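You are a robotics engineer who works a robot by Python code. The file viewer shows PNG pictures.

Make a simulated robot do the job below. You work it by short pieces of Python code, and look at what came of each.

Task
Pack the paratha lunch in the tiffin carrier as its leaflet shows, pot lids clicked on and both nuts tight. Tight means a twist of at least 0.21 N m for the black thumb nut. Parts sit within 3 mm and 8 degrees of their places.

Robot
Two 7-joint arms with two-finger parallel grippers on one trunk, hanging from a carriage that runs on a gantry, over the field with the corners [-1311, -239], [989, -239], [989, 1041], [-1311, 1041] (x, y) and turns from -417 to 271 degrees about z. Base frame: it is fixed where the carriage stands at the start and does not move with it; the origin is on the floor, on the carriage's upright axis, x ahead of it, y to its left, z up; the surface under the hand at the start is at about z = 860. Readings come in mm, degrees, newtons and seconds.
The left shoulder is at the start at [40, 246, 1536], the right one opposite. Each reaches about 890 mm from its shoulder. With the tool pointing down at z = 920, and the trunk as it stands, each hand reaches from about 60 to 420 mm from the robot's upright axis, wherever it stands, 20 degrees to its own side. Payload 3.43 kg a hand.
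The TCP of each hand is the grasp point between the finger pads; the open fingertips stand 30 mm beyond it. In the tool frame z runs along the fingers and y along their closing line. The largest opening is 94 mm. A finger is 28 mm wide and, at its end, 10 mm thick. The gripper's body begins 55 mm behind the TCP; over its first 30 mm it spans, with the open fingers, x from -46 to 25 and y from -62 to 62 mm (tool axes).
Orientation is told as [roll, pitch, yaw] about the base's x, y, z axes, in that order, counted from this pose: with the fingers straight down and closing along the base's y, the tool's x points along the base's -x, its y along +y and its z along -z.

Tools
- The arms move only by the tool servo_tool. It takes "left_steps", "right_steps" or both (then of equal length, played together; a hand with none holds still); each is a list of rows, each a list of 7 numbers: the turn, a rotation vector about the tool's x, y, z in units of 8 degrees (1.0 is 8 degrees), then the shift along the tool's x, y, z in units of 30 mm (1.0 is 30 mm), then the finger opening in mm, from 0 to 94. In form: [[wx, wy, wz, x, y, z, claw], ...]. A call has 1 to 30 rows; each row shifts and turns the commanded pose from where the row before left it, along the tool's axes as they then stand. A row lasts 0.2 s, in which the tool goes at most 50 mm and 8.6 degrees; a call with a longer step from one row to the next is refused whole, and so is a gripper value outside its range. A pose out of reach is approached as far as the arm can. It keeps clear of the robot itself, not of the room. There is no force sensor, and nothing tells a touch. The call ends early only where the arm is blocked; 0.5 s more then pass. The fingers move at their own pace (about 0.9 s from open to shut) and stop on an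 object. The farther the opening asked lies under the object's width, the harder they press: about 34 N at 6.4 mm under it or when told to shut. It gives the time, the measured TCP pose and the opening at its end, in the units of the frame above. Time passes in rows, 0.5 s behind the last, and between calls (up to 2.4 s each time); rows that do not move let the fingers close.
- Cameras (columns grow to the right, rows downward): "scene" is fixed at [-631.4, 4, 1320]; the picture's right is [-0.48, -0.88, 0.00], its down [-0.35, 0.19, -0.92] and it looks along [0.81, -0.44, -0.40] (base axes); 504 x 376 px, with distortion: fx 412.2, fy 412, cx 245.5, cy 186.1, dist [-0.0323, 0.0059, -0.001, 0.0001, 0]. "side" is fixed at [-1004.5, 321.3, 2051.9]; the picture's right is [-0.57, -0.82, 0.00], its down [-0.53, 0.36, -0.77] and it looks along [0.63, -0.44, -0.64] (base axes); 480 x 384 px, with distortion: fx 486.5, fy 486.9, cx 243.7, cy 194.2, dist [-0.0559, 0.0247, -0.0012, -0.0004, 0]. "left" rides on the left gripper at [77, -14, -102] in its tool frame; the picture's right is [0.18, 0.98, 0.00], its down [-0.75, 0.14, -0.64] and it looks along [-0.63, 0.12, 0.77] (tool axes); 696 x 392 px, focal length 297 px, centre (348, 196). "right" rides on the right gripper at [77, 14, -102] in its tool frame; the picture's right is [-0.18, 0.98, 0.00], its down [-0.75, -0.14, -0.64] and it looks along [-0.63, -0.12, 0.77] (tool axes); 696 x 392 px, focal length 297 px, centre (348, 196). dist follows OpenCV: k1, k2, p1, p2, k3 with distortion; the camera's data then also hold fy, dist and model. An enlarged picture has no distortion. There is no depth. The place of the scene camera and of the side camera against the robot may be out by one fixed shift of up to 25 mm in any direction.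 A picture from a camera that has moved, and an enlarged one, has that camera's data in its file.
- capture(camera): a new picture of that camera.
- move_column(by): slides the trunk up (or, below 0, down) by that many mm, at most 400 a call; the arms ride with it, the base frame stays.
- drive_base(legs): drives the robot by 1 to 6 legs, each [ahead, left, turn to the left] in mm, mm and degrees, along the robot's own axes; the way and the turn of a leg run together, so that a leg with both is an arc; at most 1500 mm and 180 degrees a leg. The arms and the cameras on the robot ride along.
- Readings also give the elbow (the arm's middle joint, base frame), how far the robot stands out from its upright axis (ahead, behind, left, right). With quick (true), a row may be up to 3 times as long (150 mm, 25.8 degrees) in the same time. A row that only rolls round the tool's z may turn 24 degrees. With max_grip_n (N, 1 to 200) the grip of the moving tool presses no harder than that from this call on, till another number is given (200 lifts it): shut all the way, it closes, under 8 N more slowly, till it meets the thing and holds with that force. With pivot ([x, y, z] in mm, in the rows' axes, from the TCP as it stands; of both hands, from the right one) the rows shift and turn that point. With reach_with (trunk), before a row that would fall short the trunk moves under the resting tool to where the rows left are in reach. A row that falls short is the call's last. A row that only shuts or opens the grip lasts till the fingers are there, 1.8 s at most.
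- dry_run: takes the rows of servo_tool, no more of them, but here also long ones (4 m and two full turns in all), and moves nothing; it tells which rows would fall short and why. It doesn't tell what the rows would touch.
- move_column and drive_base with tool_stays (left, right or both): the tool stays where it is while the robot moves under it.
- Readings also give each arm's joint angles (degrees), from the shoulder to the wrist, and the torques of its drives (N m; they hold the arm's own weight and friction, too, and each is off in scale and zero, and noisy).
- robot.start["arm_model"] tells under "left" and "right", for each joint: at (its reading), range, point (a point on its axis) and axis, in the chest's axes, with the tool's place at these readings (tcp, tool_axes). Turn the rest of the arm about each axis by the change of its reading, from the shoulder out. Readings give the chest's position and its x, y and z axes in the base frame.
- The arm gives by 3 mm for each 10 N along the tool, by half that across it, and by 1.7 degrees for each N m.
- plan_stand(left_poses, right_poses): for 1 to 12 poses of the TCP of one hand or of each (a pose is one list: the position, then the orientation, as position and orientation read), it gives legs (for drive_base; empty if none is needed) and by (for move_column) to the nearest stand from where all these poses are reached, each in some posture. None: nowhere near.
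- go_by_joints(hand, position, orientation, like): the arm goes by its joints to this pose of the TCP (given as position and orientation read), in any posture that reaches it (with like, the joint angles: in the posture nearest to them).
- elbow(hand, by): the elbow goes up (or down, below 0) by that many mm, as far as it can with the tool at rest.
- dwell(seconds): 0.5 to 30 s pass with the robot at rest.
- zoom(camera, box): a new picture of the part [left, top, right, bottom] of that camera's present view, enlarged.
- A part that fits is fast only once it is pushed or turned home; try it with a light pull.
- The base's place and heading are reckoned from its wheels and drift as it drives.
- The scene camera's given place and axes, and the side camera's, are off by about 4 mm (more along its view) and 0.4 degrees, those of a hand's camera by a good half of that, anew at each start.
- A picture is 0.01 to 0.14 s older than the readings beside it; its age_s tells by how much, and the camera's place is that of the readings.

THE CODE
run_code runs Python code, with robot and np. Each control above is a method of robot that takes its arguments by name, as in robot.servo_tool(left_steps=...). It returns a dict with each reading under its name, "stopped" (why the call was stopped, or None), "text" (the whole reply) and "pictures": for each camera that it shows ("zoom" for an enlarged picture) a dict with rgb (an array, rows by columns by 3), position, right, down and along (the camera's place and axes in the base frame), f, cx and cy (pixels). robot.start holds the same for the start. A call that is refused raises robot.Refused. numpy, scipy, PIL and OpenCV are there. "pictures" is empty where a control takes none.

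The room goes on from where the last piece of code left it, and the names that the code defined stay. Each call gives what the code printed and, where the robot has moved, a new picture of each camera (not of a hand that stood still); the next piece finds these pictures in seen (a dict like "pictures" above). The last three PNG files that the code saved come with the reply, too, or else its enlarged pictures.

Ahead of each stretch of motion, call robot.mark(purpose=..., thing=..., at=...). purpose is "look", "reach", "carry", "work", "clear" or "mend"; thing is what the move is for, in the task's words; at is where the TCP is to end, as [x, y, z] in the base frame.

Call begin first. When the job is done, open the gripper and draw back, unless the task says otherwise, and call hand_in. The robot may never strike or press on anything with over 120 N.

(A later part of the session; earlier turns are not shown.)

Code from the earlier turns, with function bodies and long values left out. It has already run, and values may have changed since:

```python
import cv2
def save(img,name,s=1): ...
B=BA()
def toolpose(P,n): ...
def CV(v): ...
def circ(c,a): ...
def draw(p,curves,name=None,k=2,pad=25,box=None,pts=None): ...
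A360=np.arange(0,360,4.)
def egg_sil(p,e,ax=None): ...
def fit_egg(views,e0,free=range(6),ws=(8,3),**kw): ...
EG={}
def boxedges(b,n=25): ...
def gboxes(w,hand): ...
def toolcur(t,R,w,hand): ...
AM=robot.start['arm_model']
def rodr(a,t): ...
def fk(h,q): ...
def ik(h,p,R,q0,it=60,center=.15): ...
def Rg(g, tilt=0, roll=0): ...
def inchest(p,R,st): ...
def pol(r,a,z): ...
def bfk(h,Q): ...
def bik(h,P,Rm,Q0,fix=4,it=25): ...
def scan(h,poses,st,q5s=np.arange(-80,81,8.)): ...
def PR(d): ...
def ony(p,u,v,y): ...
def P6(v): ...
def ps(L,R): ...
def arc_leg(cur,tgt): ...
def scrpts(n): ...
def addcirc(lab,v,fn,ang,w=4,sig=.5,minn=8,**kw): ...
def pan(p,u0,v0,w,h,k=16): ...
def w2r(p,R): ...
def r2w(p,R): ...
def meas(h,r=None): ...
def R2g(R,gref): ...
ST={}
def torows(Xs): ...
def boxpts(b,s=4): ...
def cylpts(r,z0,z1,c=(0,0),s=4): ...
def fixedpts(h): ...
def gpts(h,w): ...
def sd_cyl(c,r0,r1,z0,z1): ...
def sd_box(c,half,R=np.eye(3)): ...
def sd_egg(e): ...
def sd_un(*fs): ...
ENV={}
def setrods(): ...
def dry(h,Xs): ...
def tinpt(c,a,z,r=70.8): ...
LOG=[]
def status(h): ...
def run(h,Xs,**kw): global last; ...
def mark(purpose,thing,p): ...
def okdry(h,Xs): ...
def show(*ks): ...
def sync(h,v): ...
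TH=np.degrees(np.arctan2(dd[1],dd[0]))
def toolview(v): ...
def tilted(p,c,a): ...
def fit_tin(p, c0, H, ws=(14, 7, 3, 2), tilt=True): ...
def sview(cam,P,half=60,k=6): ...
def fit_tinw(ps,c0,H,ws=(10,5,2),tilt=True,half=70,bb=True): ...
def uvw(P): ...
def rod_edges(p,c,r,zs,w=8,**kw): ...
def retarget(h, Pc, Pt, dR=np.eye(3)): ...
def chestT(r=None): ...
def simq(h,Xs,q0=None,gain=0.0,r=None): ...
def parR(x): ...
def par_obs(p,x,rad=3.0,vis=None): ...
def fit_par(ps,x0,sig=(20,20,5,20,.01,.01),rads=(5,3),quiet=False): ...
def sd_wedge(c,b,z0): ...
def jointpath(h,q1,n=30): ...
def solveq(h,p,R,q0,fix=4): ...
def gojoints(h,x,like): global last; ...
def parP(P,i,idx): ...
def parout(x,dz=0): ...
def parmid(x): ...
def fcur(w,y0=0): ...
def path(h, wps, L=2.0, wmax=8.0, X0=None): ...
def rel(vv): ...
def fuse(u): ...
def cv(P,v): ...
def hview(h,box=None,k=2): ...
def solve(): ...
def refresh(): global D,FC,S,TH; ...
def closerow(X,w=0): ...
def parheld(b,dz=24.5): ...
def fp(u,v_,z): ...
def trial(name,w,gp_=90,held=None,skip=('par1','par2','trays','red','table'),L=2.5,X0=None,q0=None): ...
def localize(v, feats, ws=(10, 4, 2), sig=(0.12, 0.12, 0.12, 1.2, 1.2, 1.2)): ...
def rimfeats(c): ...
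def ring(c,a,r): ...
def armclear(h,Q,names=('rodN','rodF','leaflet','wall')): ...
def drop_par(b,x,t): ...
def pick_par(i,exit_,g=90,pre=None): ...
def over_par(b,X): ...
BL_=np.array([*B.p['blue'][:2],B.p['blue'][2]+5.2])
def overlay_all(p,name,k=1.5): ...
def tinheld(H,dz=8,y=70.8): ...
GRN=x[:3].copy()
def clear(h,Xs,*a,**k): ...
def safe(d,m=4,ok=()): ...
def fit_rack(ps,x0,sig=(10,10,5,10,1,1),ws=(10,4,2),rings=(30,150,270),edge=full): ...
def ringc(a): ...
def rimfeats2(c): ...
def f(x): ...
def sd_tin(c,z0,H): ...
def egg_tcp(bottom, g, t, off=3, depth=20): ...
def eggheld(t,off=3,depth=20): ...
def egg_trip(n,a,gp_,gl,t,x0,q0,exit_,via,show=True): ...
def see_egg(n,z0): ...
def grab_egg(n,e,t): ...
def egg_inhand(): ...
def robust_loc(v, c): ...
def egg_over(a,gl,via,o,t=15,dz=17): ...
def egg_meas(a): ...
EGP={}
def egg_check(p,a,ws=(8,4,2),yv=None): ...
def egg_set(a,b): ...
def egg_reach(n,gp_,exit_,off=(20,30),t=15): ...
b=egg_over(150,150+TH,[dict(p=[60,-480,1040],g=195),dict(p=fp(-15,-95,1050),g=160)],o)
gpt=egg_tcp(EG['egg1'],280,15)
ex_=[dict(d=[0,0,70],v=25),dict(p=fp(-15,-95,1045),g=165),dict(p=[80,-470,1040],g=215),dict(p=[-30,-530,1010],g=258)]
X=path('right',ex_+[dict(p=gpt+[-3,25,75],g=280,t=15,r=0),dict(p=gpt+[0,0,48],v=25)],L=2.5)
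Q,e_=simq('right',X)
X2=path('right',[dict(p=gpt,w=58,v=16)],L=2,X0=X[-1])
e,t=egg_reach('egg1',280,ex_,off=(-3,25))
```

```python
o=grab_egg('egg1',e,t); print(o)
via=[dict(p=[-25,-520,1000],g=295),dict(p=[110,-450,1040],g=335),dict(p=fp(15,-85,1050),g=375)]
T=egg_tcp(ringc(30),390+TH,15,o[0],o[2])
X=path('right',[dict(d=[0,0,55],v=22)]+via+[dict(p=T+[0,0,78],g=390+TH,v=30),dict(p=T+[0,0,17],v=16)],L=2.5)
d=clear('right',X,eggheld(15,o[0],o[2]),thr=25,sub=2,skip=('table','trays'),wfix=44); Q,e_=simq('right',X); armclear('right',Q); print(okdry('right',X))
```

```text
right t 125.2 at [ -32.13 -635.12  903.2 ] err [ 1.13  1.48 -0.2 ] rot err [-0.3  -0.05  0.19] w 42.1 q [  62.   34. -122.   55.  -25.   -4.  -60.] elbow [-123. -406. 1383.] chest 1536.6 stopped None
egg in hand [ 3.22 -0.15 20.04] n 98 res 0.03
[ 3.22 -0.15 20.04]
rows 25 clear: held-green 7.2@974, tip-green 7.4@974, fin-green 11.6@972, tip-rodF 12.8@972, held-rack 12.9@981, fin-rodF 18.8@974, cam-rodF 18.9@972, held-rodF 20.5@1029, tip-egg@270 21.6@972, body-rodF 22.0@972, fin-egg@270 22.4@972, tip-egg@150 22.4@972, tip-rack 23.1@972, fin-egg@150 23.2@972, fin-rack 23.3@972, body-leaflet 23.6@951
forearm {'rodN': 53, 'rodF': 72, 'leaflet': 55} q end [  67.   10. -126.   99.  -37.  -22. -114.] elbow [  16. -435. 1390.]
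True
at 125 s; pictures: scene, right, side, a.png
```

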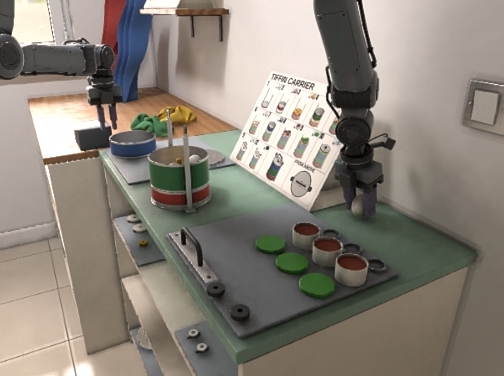

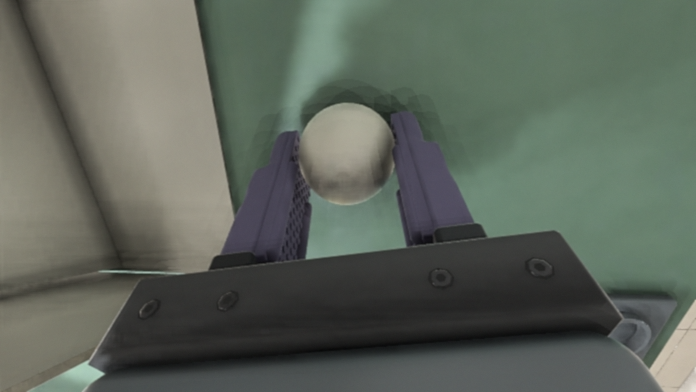

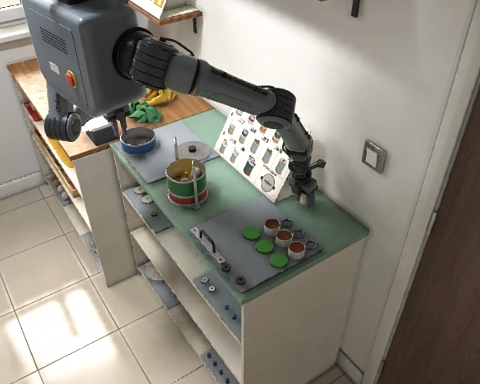

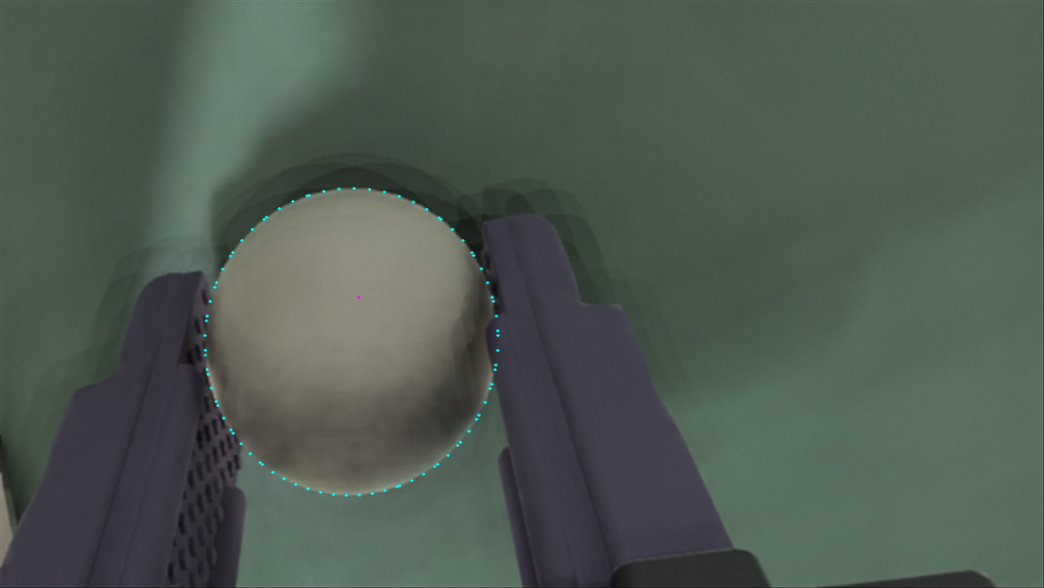

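```python
X2=path('right',[dict(d=[0,0,-18],v=8)],X0=X[-1]); X2[:,6]=54.5; clear('right',X2,thr=15)
b=egg_over(30,390+TH,via,o); print(b, ringc(30))
```

```text
rows 5 clear: tip-green 4.6@972, fin-green 8.2@955, cam-rodF 10.5@954, tip-rack 10.5@954, tip-rodF 11.0@954
rows 25 clear: held-green 7.2@974, tip-green 7.4@974, fin-green 11.6@972
forearm {'rodN': 53, 'rodF': 72, 'leaflet': 55} q end [  67.   10. -126.   99.  -37.  -22. -114.] elbow [  16. -435. 1390.]
right t 130.5 at [ 296.13 -302.89  971.3 ] err [ 0.7  -1.13 -1.17] rot err [ 0.18  0.08 -0.19] w 42.1 q [  66.   11. -125.   98.  -38.  -22. -115.] elbow [  13. -431. 1384.] chest 1536.3 stopped None
egg in hand [ 3.27 -0.17 20.03] n 106 res 0.03
loc [-0.03  0.09 -0.01 -0.52  1.07  0.35] n [40, 86, 84] res 0.22 tcp [ 295.37 -301.33  971.04]
egg bottom - ring [-0.16  0.62 15.57]
[ 302.85 -297.77  926.51] [ 303.01 -298.38  910.95]
at 131 s; pictures: scene, right, side, a.png, b.png
```

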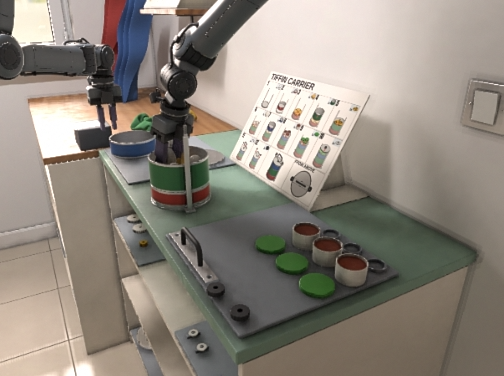

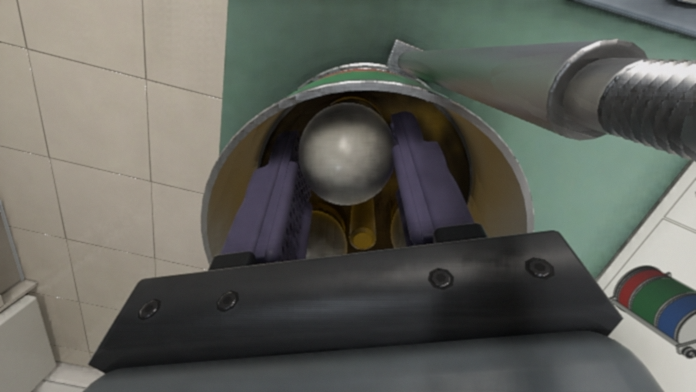

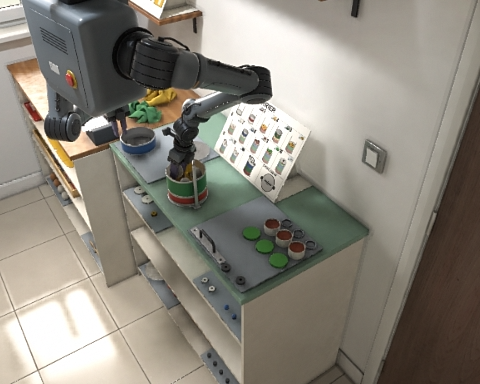

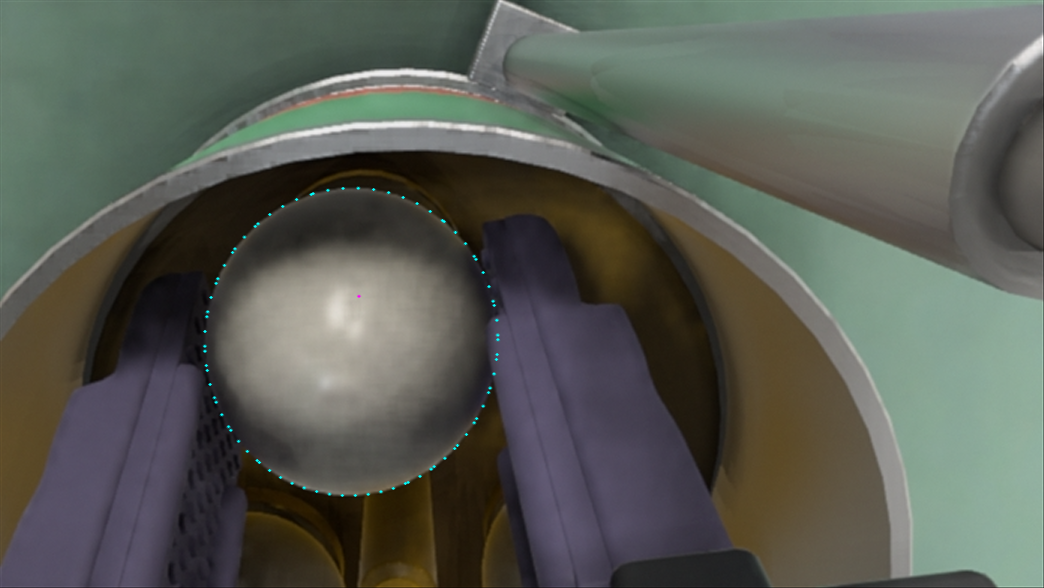

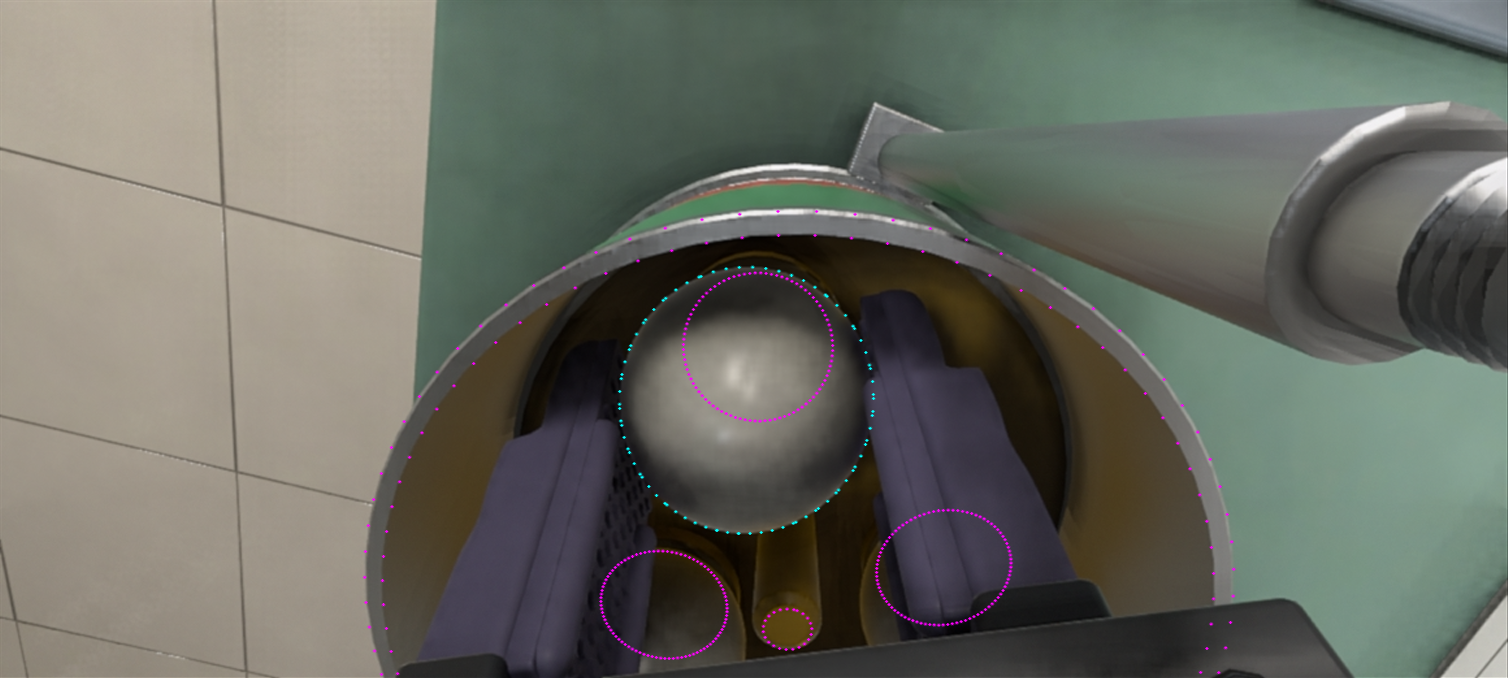

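```python
P=np.array([[346.7,-323.7,1070],[345,-294,1090],[345,-260,1110],[346,-340,1050]])
sv=sview('scene',P); dv=sview('side',P)
x=ST['right']; G=gpts('right',42)['cam']@Rg(*x[3:6]).T+x[:3]
for v,n in((sv,'a.png'),(dv,'b.png')):
    p=CV(v); H_,W_=p['rgb'].shape[:2]; im=draw(p,[circ([346.7,-323.7,1070.3,4],A360[::6])],None,k=1.6,box=[0,0,W_,H_]); im2=draw(p,[G],None,k=1.6,box=[0,0,W_,H_]); save(np.hstack([im,im2]),n)
```

```text
at 131 s; pictures: a.png, b.png
```

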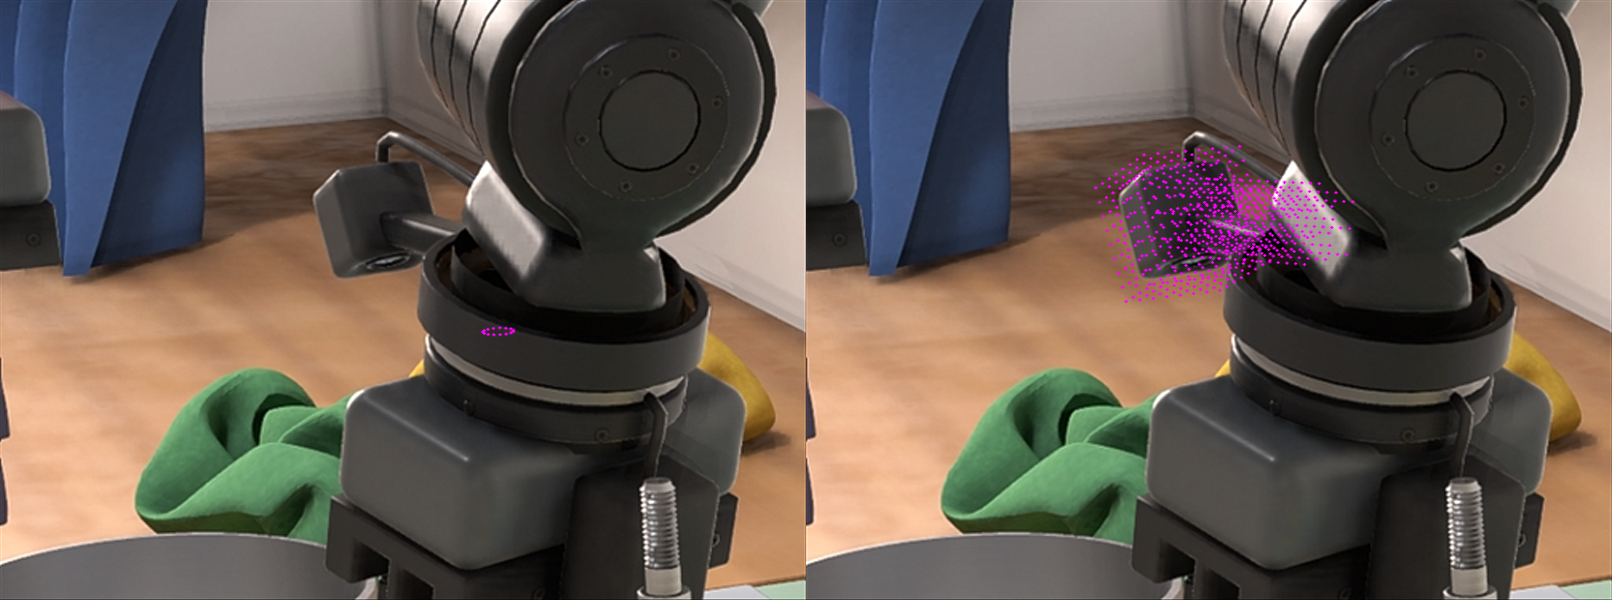

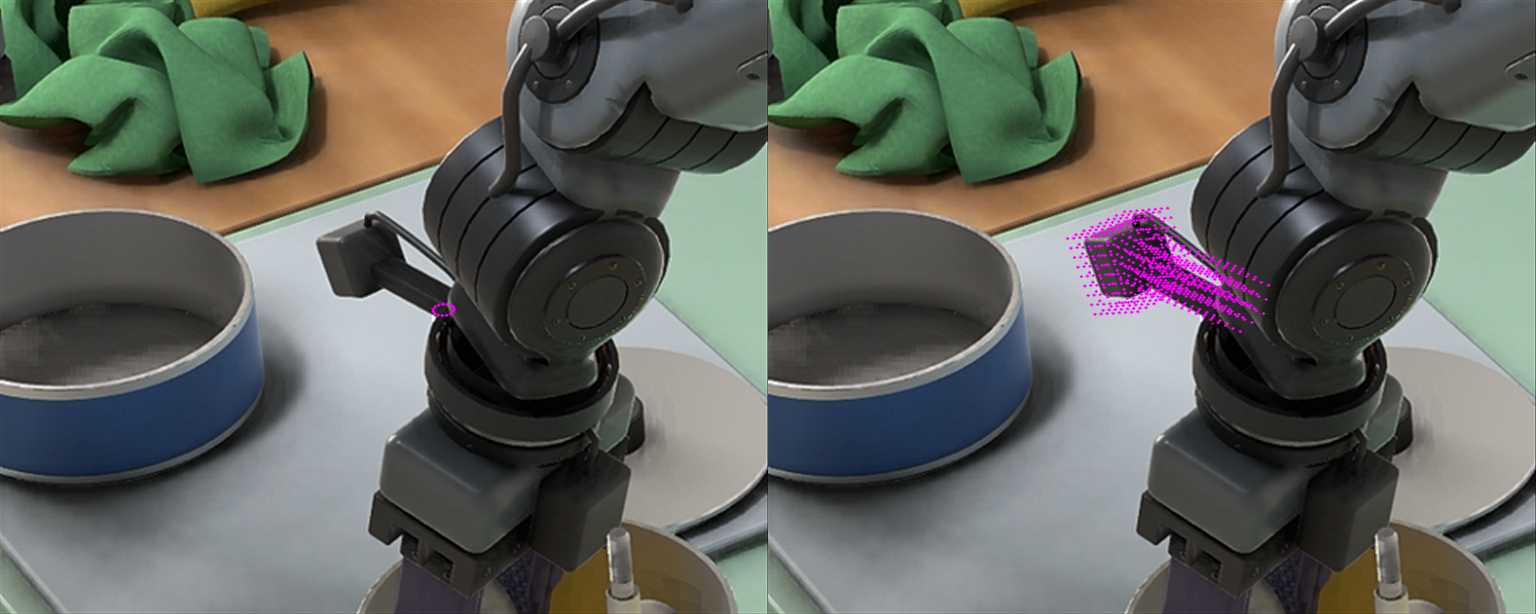

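```python
egg_set(30,b+[0,0,1.0])
```

```text
right t 132.0 at [ 295.63 -302.39  955.2 ] err [ 0.04 -0.01 -0.8 ] rot err [ 0.18  0.08 -0.19] w 51.1 q [  65.   10. -126.   95.  -36.  -22. -117.] elbow [  18. -430. 1375.] chest 1536.3 stopped None
loc [-0.1   0.06 -0.01 -0.54  1.07 -0.41] n [19, 76, 76] res 0.22 tcp [ 295.41 -302.19  954.85]
egg 30 off [-0.31 -0.82 -1.79] n 155 res 0.22
at 132 s; pictures: scene, right, side, b.png
```

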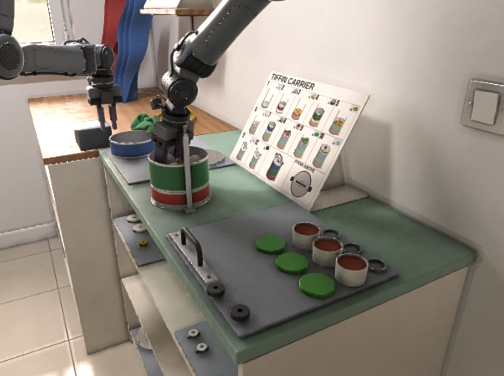

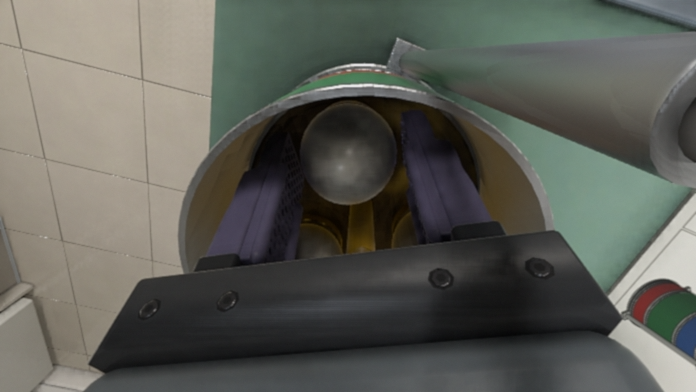

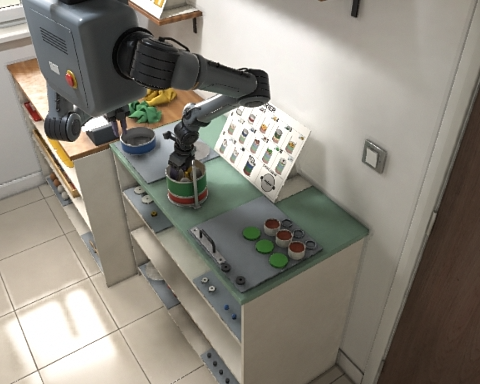

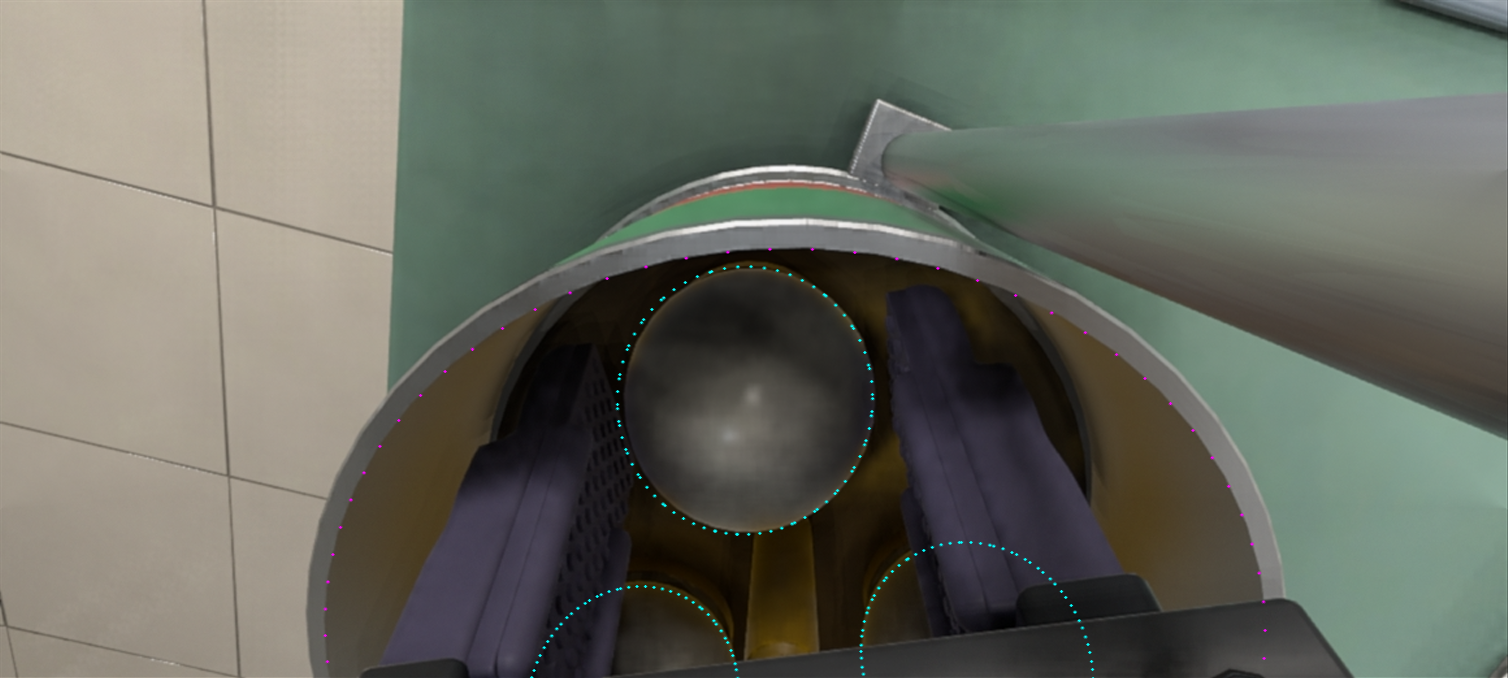

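```python
print(AM['right']['range'], [B.p['pot%d'%i] for i in(1,2,3)], ST['right'])
PT={i:np.r_[B.p['pot%d'%i][:2],902.] for i in(1,2,3)}
g1=384.03
w=[dict(d=[0,0,72],v=25),dict(p=fp(5,-85,1050),g=376,t=8),dict(p=[100,-440,1040],t=0,g=372),dict(p=PT[1]+[25,0,90]),dict(p=PT[1]+[0,0,62],v=25)]
X=path('right',w,L=2.5); X[7:,6]=72
d=clear('right',X,thr=25,sub=2); Q,e_=simq('right',X); armclear('right',Q); print(e_.max(),okdry('right',X))
Xr,Qr=X,Q
# simulate pot carries
BLU=np.array([265.9,-315.1,1024.3])
x0=Xr[-1].copy(); q0=Qr[-1]
for i,a,gp,gl in((1,30,372,384),(2,150,340,324),(3,270,280,264)):
    T=np.r_[pol(37.5,a,0)[:2],1028]
    w=[dict(p=PT[i]+[0,0,18],g=gp),dict(d=[0,0,50],v=20),dict(p=[80,-440,1075],g=(gp+gl)/2),dict(p=fp(-10,-85,1095),g=gl),dict(p=T+[0,0,62],v=30),dict(p=T)]
    X=path('right',w,L=2.5,X0=x0); Q,e_=simq('right',X,q0); print(a,len(X),'err',e_.max().round(1),np.round(Q.min(0)),np.round(Q.max(0)),end=' '); armclear('right',Q)
    X=path('right',[dict(d=[0,0,60]),dict(p=fp(-10,-85,1085)),dict(p=[80,-440,1060]),dict(p=PT[min(i+1,3)]+[0,0,62])],L=2.5,X0=X[-1]); Q,e_=simq('right',X,Q[-1]); x0=X[-1]; q0=Q[-1]
```

```text
[[-66.0, 170.0], [-23.0, 147.0], [-147.0, 147.0], [2.0, 144.0], [-84.0, 84.0], [-115.0, 115.0], [-172.0, 172.0]] [array([ -78.25, -453.02]), array([-144.31, -453.09]), array([-210.4 , -453.17])] [ 295.5  -302.28  955.43  384.03   15.      0.     51.  ]
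rows 17 clear: tip-egg@30 3.2@958, tip-green 5.6@961, fin-egg@30 8.1@958, fin-green 9.3@958, cam-rodF 10.3@958, tip-rodF 11.4@958, tip-rack 11.5@958, tip-egg@270 17.7@958, fin-egg@270 17.7@958, fin-rodF 18.5@958, tip-egg@150 18.6@958, fin-egg@150 18.6@958, body-rodF 22.2@958, fin-rack 23.7@958
forearm {'rodN': 41, 'rodF': 60} q end [  72.   57. -128.   96.  -38.  -14. -146.] elbow [-234. -364. 1454.]
0.18521721760587528 True
30 21 err 0.2 [  68.    1. -128.   91.  -71.  -25. -147.] [  82.   57. -113.  113.  -35.  -14.  -90.] forearm {} q end [  70.    1. -118.  101.  -66.  -25.  -95.] elbow [  73. -435. 1407.]
150 26 err 0.2 [  63.   13. -133.   86.  -73.  -32. -166.] [  76.   64. -108.  117.  -33.   -9.  -31.] forearm {} q end [  67.   13. -116.  110.  -68.  -32.  -37.] elbow [   4. -437. 1391.]
270 26 err 0.2 [  60.   13. -124.   80.  -74.  -27. -116.] [  75.   70. -106.  113.  -32.   -4.   18.] forearm {} q end [  67.   13. -111.  101.  -68.  -27.   13.] elbow [   7. -438. 1395.]
at 132 s; pictures: scene, side
```

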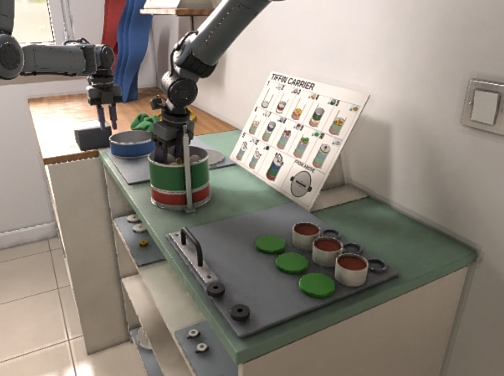

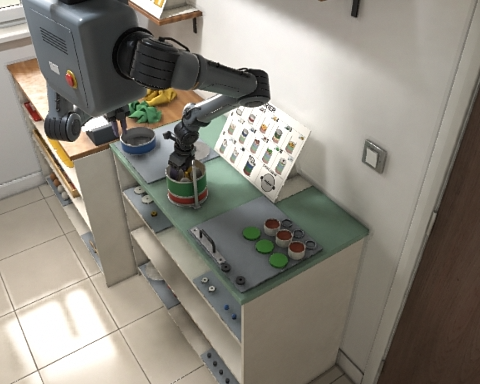

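```python
w=[dict(d=[0,0,72],v=25),dict(p=fp(5,-85,1050),g=376,t=8),dict(p=[100,-440,1040],t=0,g=368),dict(p=PT[1]+[25,0,90],g=360),dict(p=PT[1]+[0,0,62],v=25)]
X=path('right',w,L=2.5); X[7:,6]=72
d=clear('right',X,thr=12,sub=2)
if safe(d,3) and okdry('right',X):
    mark('reach','pot',PT[1]+[0,0,18]); run('right',X)
P=np.vstack([circ([*GRN,75],A360),circ([*GRN[:2],900,75],A360)])
sv=sview('scene',P); dv=sview('side',P)
for v,n in((sv,'a.png'),(dv,'b.png')):
    p=CV(v); H_,W_=p['rgb'].shape[:2]; draw(p,[circ([*GRN,73],A360)],n,k=1.6,box=[0,0,W_,H_],pts=np.vstack([egg_sil(p,np.r_[ringc(k)-[0,0,1.7],58,22,.11]) for k in EGP]))
```

```text
rows 17 clear: tip-egg@30 3.2@958, tip-green 5.6@961, fin-egg@30 8.1@958, fin-green 9.3@958, cam-rodF 10.3@958, tip-rodF 11.4@958, tip-rack 11.5@958
right t 135.8 at [ -78.5  -453.31  964.5 ] err [-0.25 -0.29  0.5 ] rot err [ 0.    0.2  -0.11] w 72.3 q [  70.   58. -124.   96.  -39.  -15. -135.] elbow [-236. -359. 1450.] chest 1535.4 stopped None
at 136 s; pictures: scene, right, side, a.png, b.png
```

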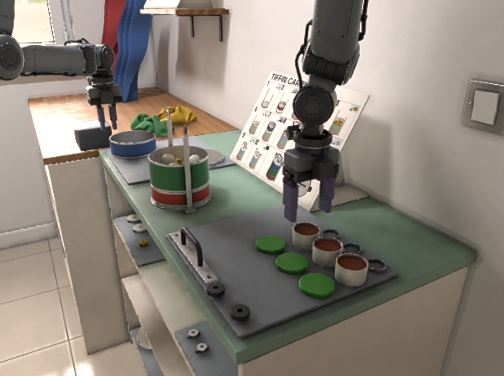

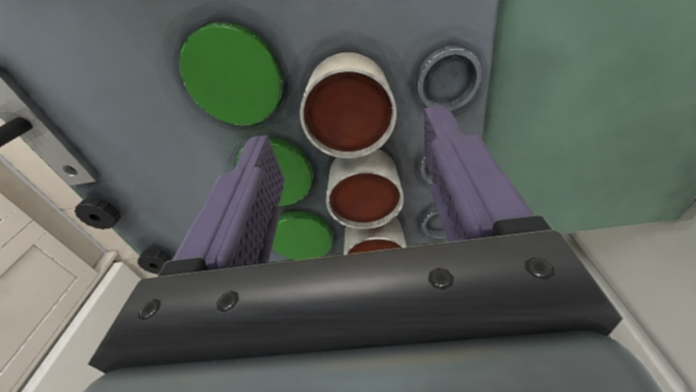

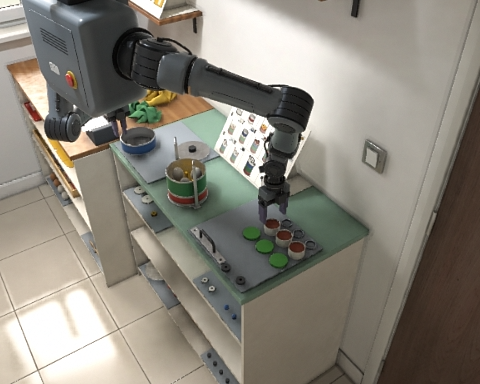

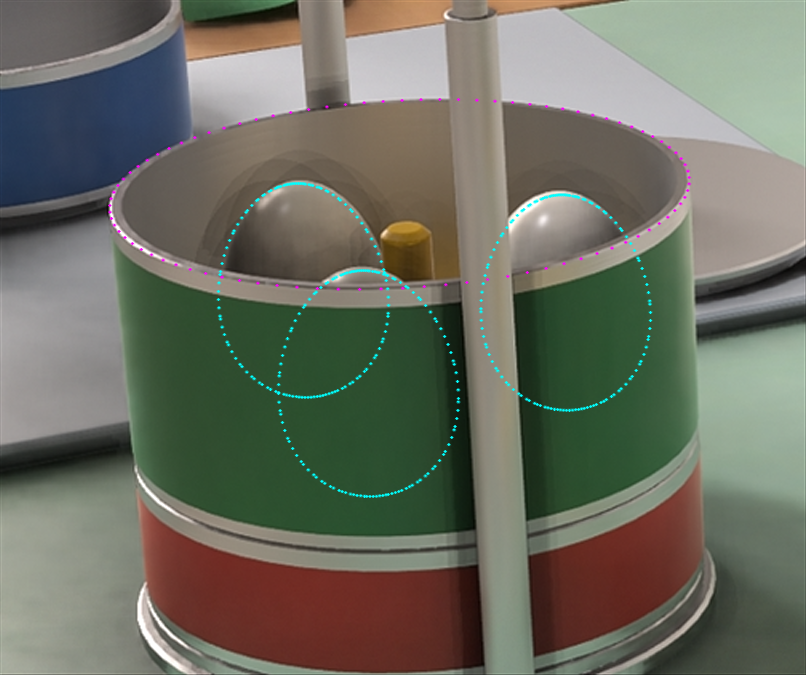

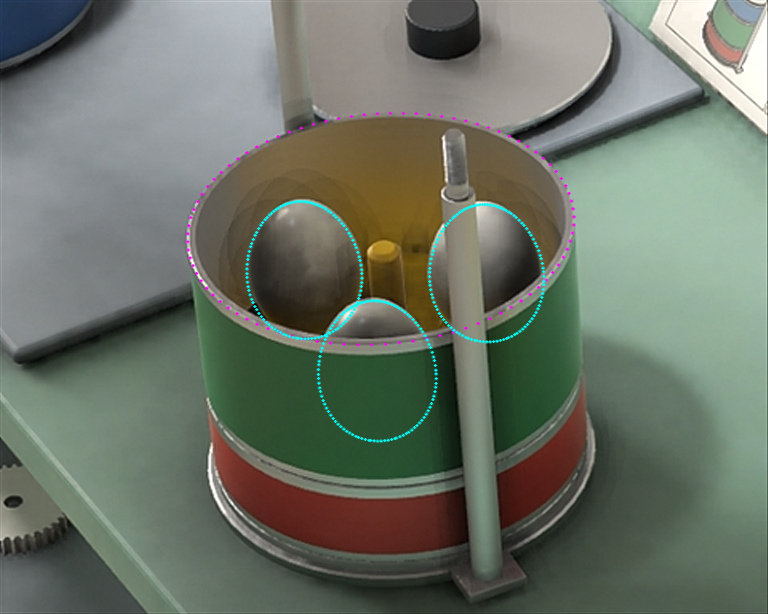

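```python
ims=[]
for v in(sv,dv):
    p=CV(v)
    for a in EGP:
        s=egg_sil(p,np.r_[ringc(a)-[0,0,1.7],58,22,.11]); c=s.mean(0); r=(s.max(0)-s.min(0)).max()*.62
        box=[int(c[0]-r),int(c[1]-r),int(c[0]+r),int(c[1]+r)]
        im=draw(p,[ringc(a)[None]],None,k=480/(box[2]-box[0]),box=box,pts=s[::3]); ims.append(cv2.resize(im,(480,480)))
save(np.vstack([np.hstack(ims[:3]),np.hstack(ims[3:])]),'a.png'); print(list(EGP))
v=hview('left',[60,0,696,330],2); p=CV(v); t,R=toolpose(B.p,v['pose']); print(t-ST['left'][:3])
x,q,cs=fit_tin(p,BL_,54.4); H_,W_=p['rgb'].shape[:2]; draw(q,cs,'b.png',k=1,box=[0,0,W_,H_]); print(x[:3]-BL_)
```

```text
[270, 150, 30]
[-1.12 -1.31  0.25]
tin [ 653.07 -297.23  921.82   -0.07   -0.09] n [43, 31, 70] res 0.01
[-1.24 -1.11  0.56]
at 136 s; pictures: a.png, b.png
```

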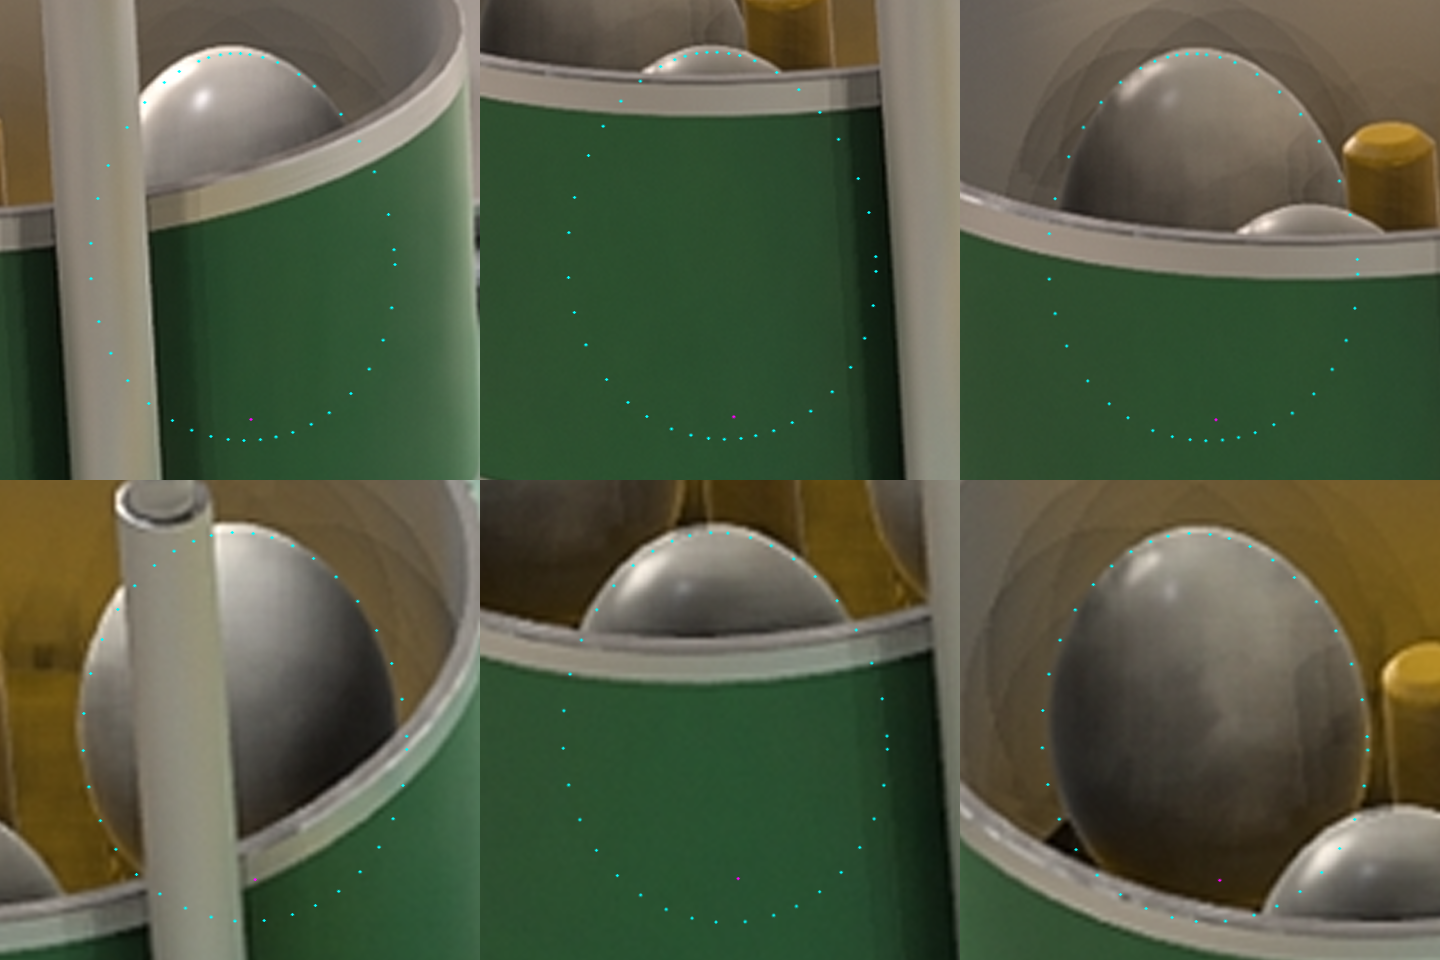

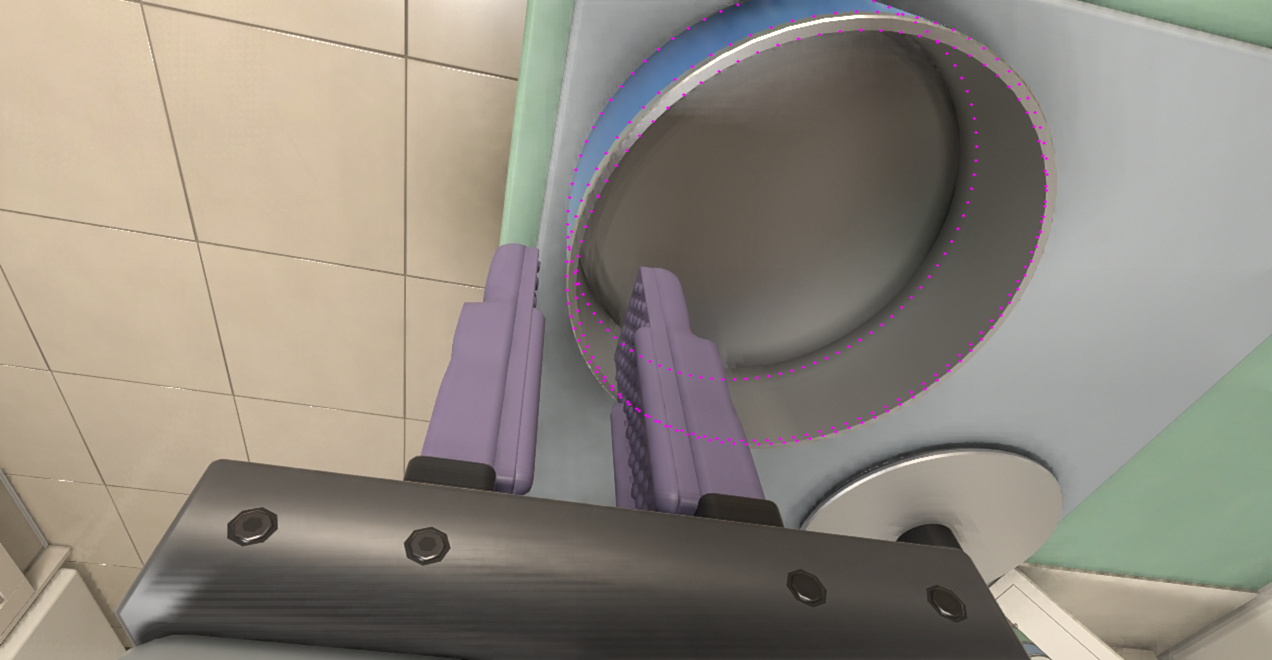

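```python
gp=tinpt(BL_,90,BL_[2]+8)
X=path('left',[dict(p=gp,v=20)],L=2); clear('left',X,thr=8)
mark('reach','blue tin',gp); run('left',closerow(X),max_grip_n=200)
v=hview('left',[60,0,696,330],2); xt,q,cs=fit_tin(toolview(v),[0,-70.8,-8],54.1); H_,W_=q['rgb'].shape[:2]; draw(q,cs,'b.png',k=1,box=[0,0,W_,H_])
del ENV['blue']
print([ (h,np.round(s,1)) for h,s,_ in LOG if h=='left'])
```

```text
rows 5 clear: 
left t 137.8 at [ 654.25 -226.26  930.8 ] err [-0.06 -0.94  1.54] rot err [-0.1   0.   -0.11] w 3.8 q [ -19.  -12.   31.  103.   -1.  -80. -133.] elbow [ 417.   29. 1210.] chest 1535.4 stopped None
tin [  0.11 -70.84  -7.51   0.08  -0.21] n [40, 42, 58] res 0.25
[('left', array([ 488. , -226.7,  977. ,    0. ,    0. ,   -0. ,   30. ])), ('left', array([ 488.3, -226.6,  916.8,    0. ,    0. ,    0. ,    0. ])), ('left', array([ 275.2, -222.4,  933. ,   -6. ,    0. ,    0. ,    0. ])), ('left', array([ 273.9, -246.5,  915.8,   -6. ,    0.4,   -0.4,    0. ])), ('left', array([ 663. , -418. , 1004.2,    0. ,    0. ,    0. ,   30. ])), ('left', array([ 619.2, -398.5,  949.6,   35. ,    0. ,    0. ,    0. ])), ('left', array([ 275.5, -218.9,  999. ,   -6. ,    0. ,    0. ,    0. ])), ('left', array([ 273.3, -244.8,  983.9,   -6. ,    0.3,   -0.6,    0. ])), ('left', array([ 654.3, -225.3,  984.3,    0. ,    0. ,    0. ,   24. ])), ('left', array([ 654.3, -225.3,  929.3,    0. ,    0. ,    0. ,    0. ]))]
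at 138 s; pictures: scene, left, side, b.png
```

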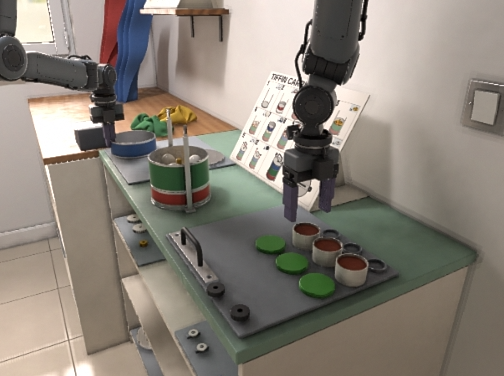

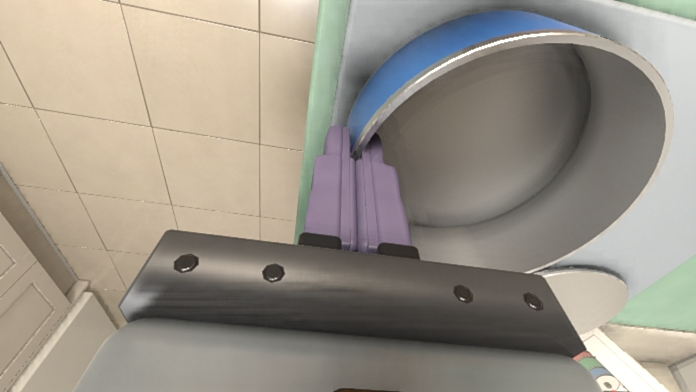

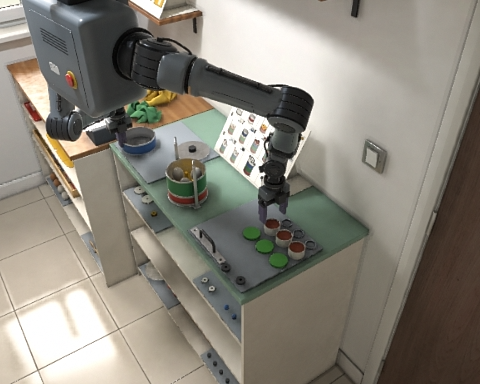

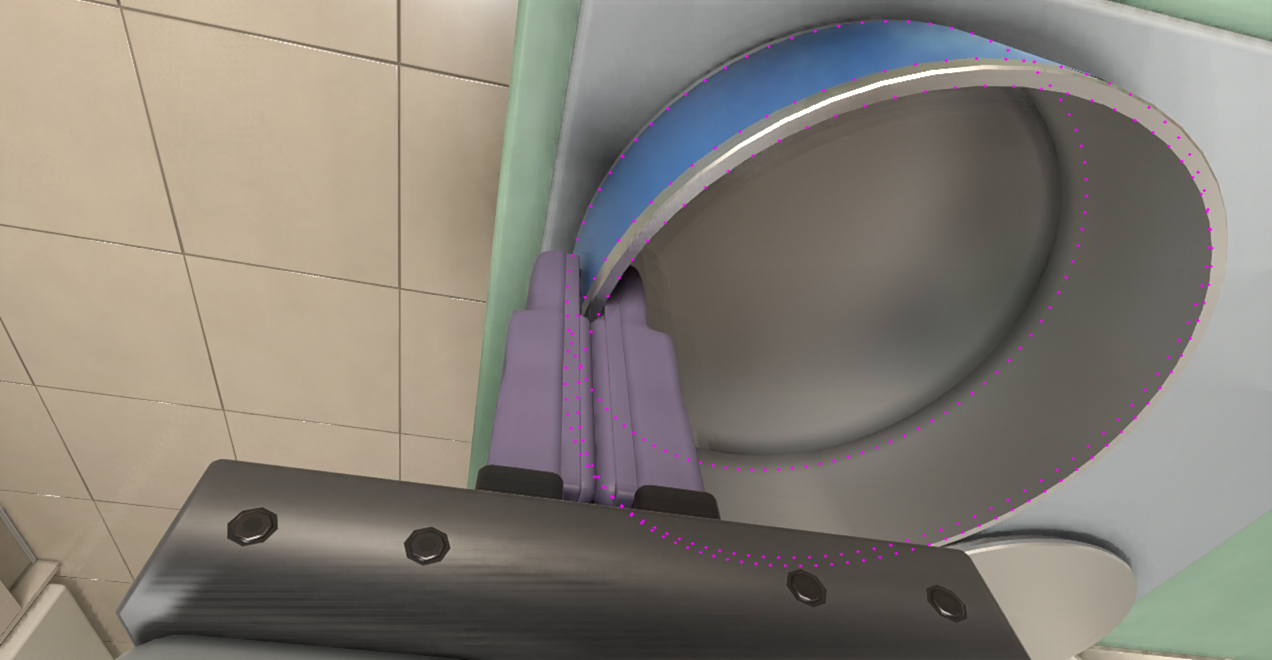

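```python
w=[dict(d=[-5,3,45],v=22),dict(p=fp(200,150,1035)),dict(p=fp(60,172,1052),g=TH),dict(p=fp(3,135,1050),v=30),dict(p=fp(0,96.8,1047),v=18)]
X=path('left',w,L=2.5)
d=clear('left',X,tinheld(54.3,7.5),thr=25,sub=3,skip=('table','trays'),wfix=4); Q,e_=simq('left',X); armclear('left',Q)
if safe(d,5) and okdry('left',X):
    mark('carry','blue tin',fp(0,70.8,1032)); run('left',X)
    v=hview('left',[60,0,696,330],2); xt,q,cs=fit_tin(toolview(v),[0,-70.8,-8],54.1); H_,W_=q['rgb'].shape[:2]; draw(q,cs,'c.png',k=1,box=[0,0,W_,H_])
    x=ST['left']; c0=x[:3]+Rg(*x[3:6])@(xt[:3]*[1,-1,-1]); print('expected',c0)
    P=np.vstack([circ([*c0,80],A360),circ([*GRN[:2],930,80],A360),[[346.7,-323.7,1075]]])
    sv=sview('scene',P); dv=sview('side',P)
    xw=fit_tinw([CV(sv),CV(dv)],c0,54.3); xg=fit_tinw([CV(sv),CV(dv)],GRN,73.9,ws=(5,3,2))
    for v_,n in((sv,'a.png'),(dv,'b.png')):
        p=CV(v_); H_,W_=p['rgb'].shape[:2]; q=tilted(p,xw[:3],xw[3:]); draw(q,[circ([*xw[:2],xw[2]+dz,r],A360) for dz,r in((0,73),(-5.2,73.2),(-44.5,73.2))],n,k=1.4,box=[0,0,W_,H_])
```

```text
rows 17 clear: held-rodN 6.6@1047, held-rodF 6.6@1047, held-green 9.3@1046, held-egg@270 13.6@1047, held-egg@150 15.7@1050, held-egg@30 16.3@1051, held-rack 22.5@1050
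forearm {} q end [ -11.   17.  -57.  120.   -3. -100.  -45.] elbow [ 548.   18. 1207.]
left t 142.0 at [ 276.65 -219.28 1047.  ] err [ 1.16 -0.4   0.  ] rot err [-0.2   0.02 -0.04] w 3.7 q [ -10.   18.  -58.  120.    1. -100.  -47.] elbow [ 553.   16. 1211.] chest 1537.1 stopped None
tin [  0.22 -70.86  -7.72   0.21  -0.24] n [39, 41, 53] res 0.27
expected [ 268.33 -289.38 1039.28]
tin [ 268.59 -288.69 1040.08    0.08   -0.  ] n [64, 65, 38, 62, 63, 27] res 0.2
tin [ 265.68 -314.87  975.22    0.14    0.46] n [66, 66, 14, 57, 65, 22] res 0.23
at 142 s; pictures: scene, left, side, c.png, a.png, b.png
```

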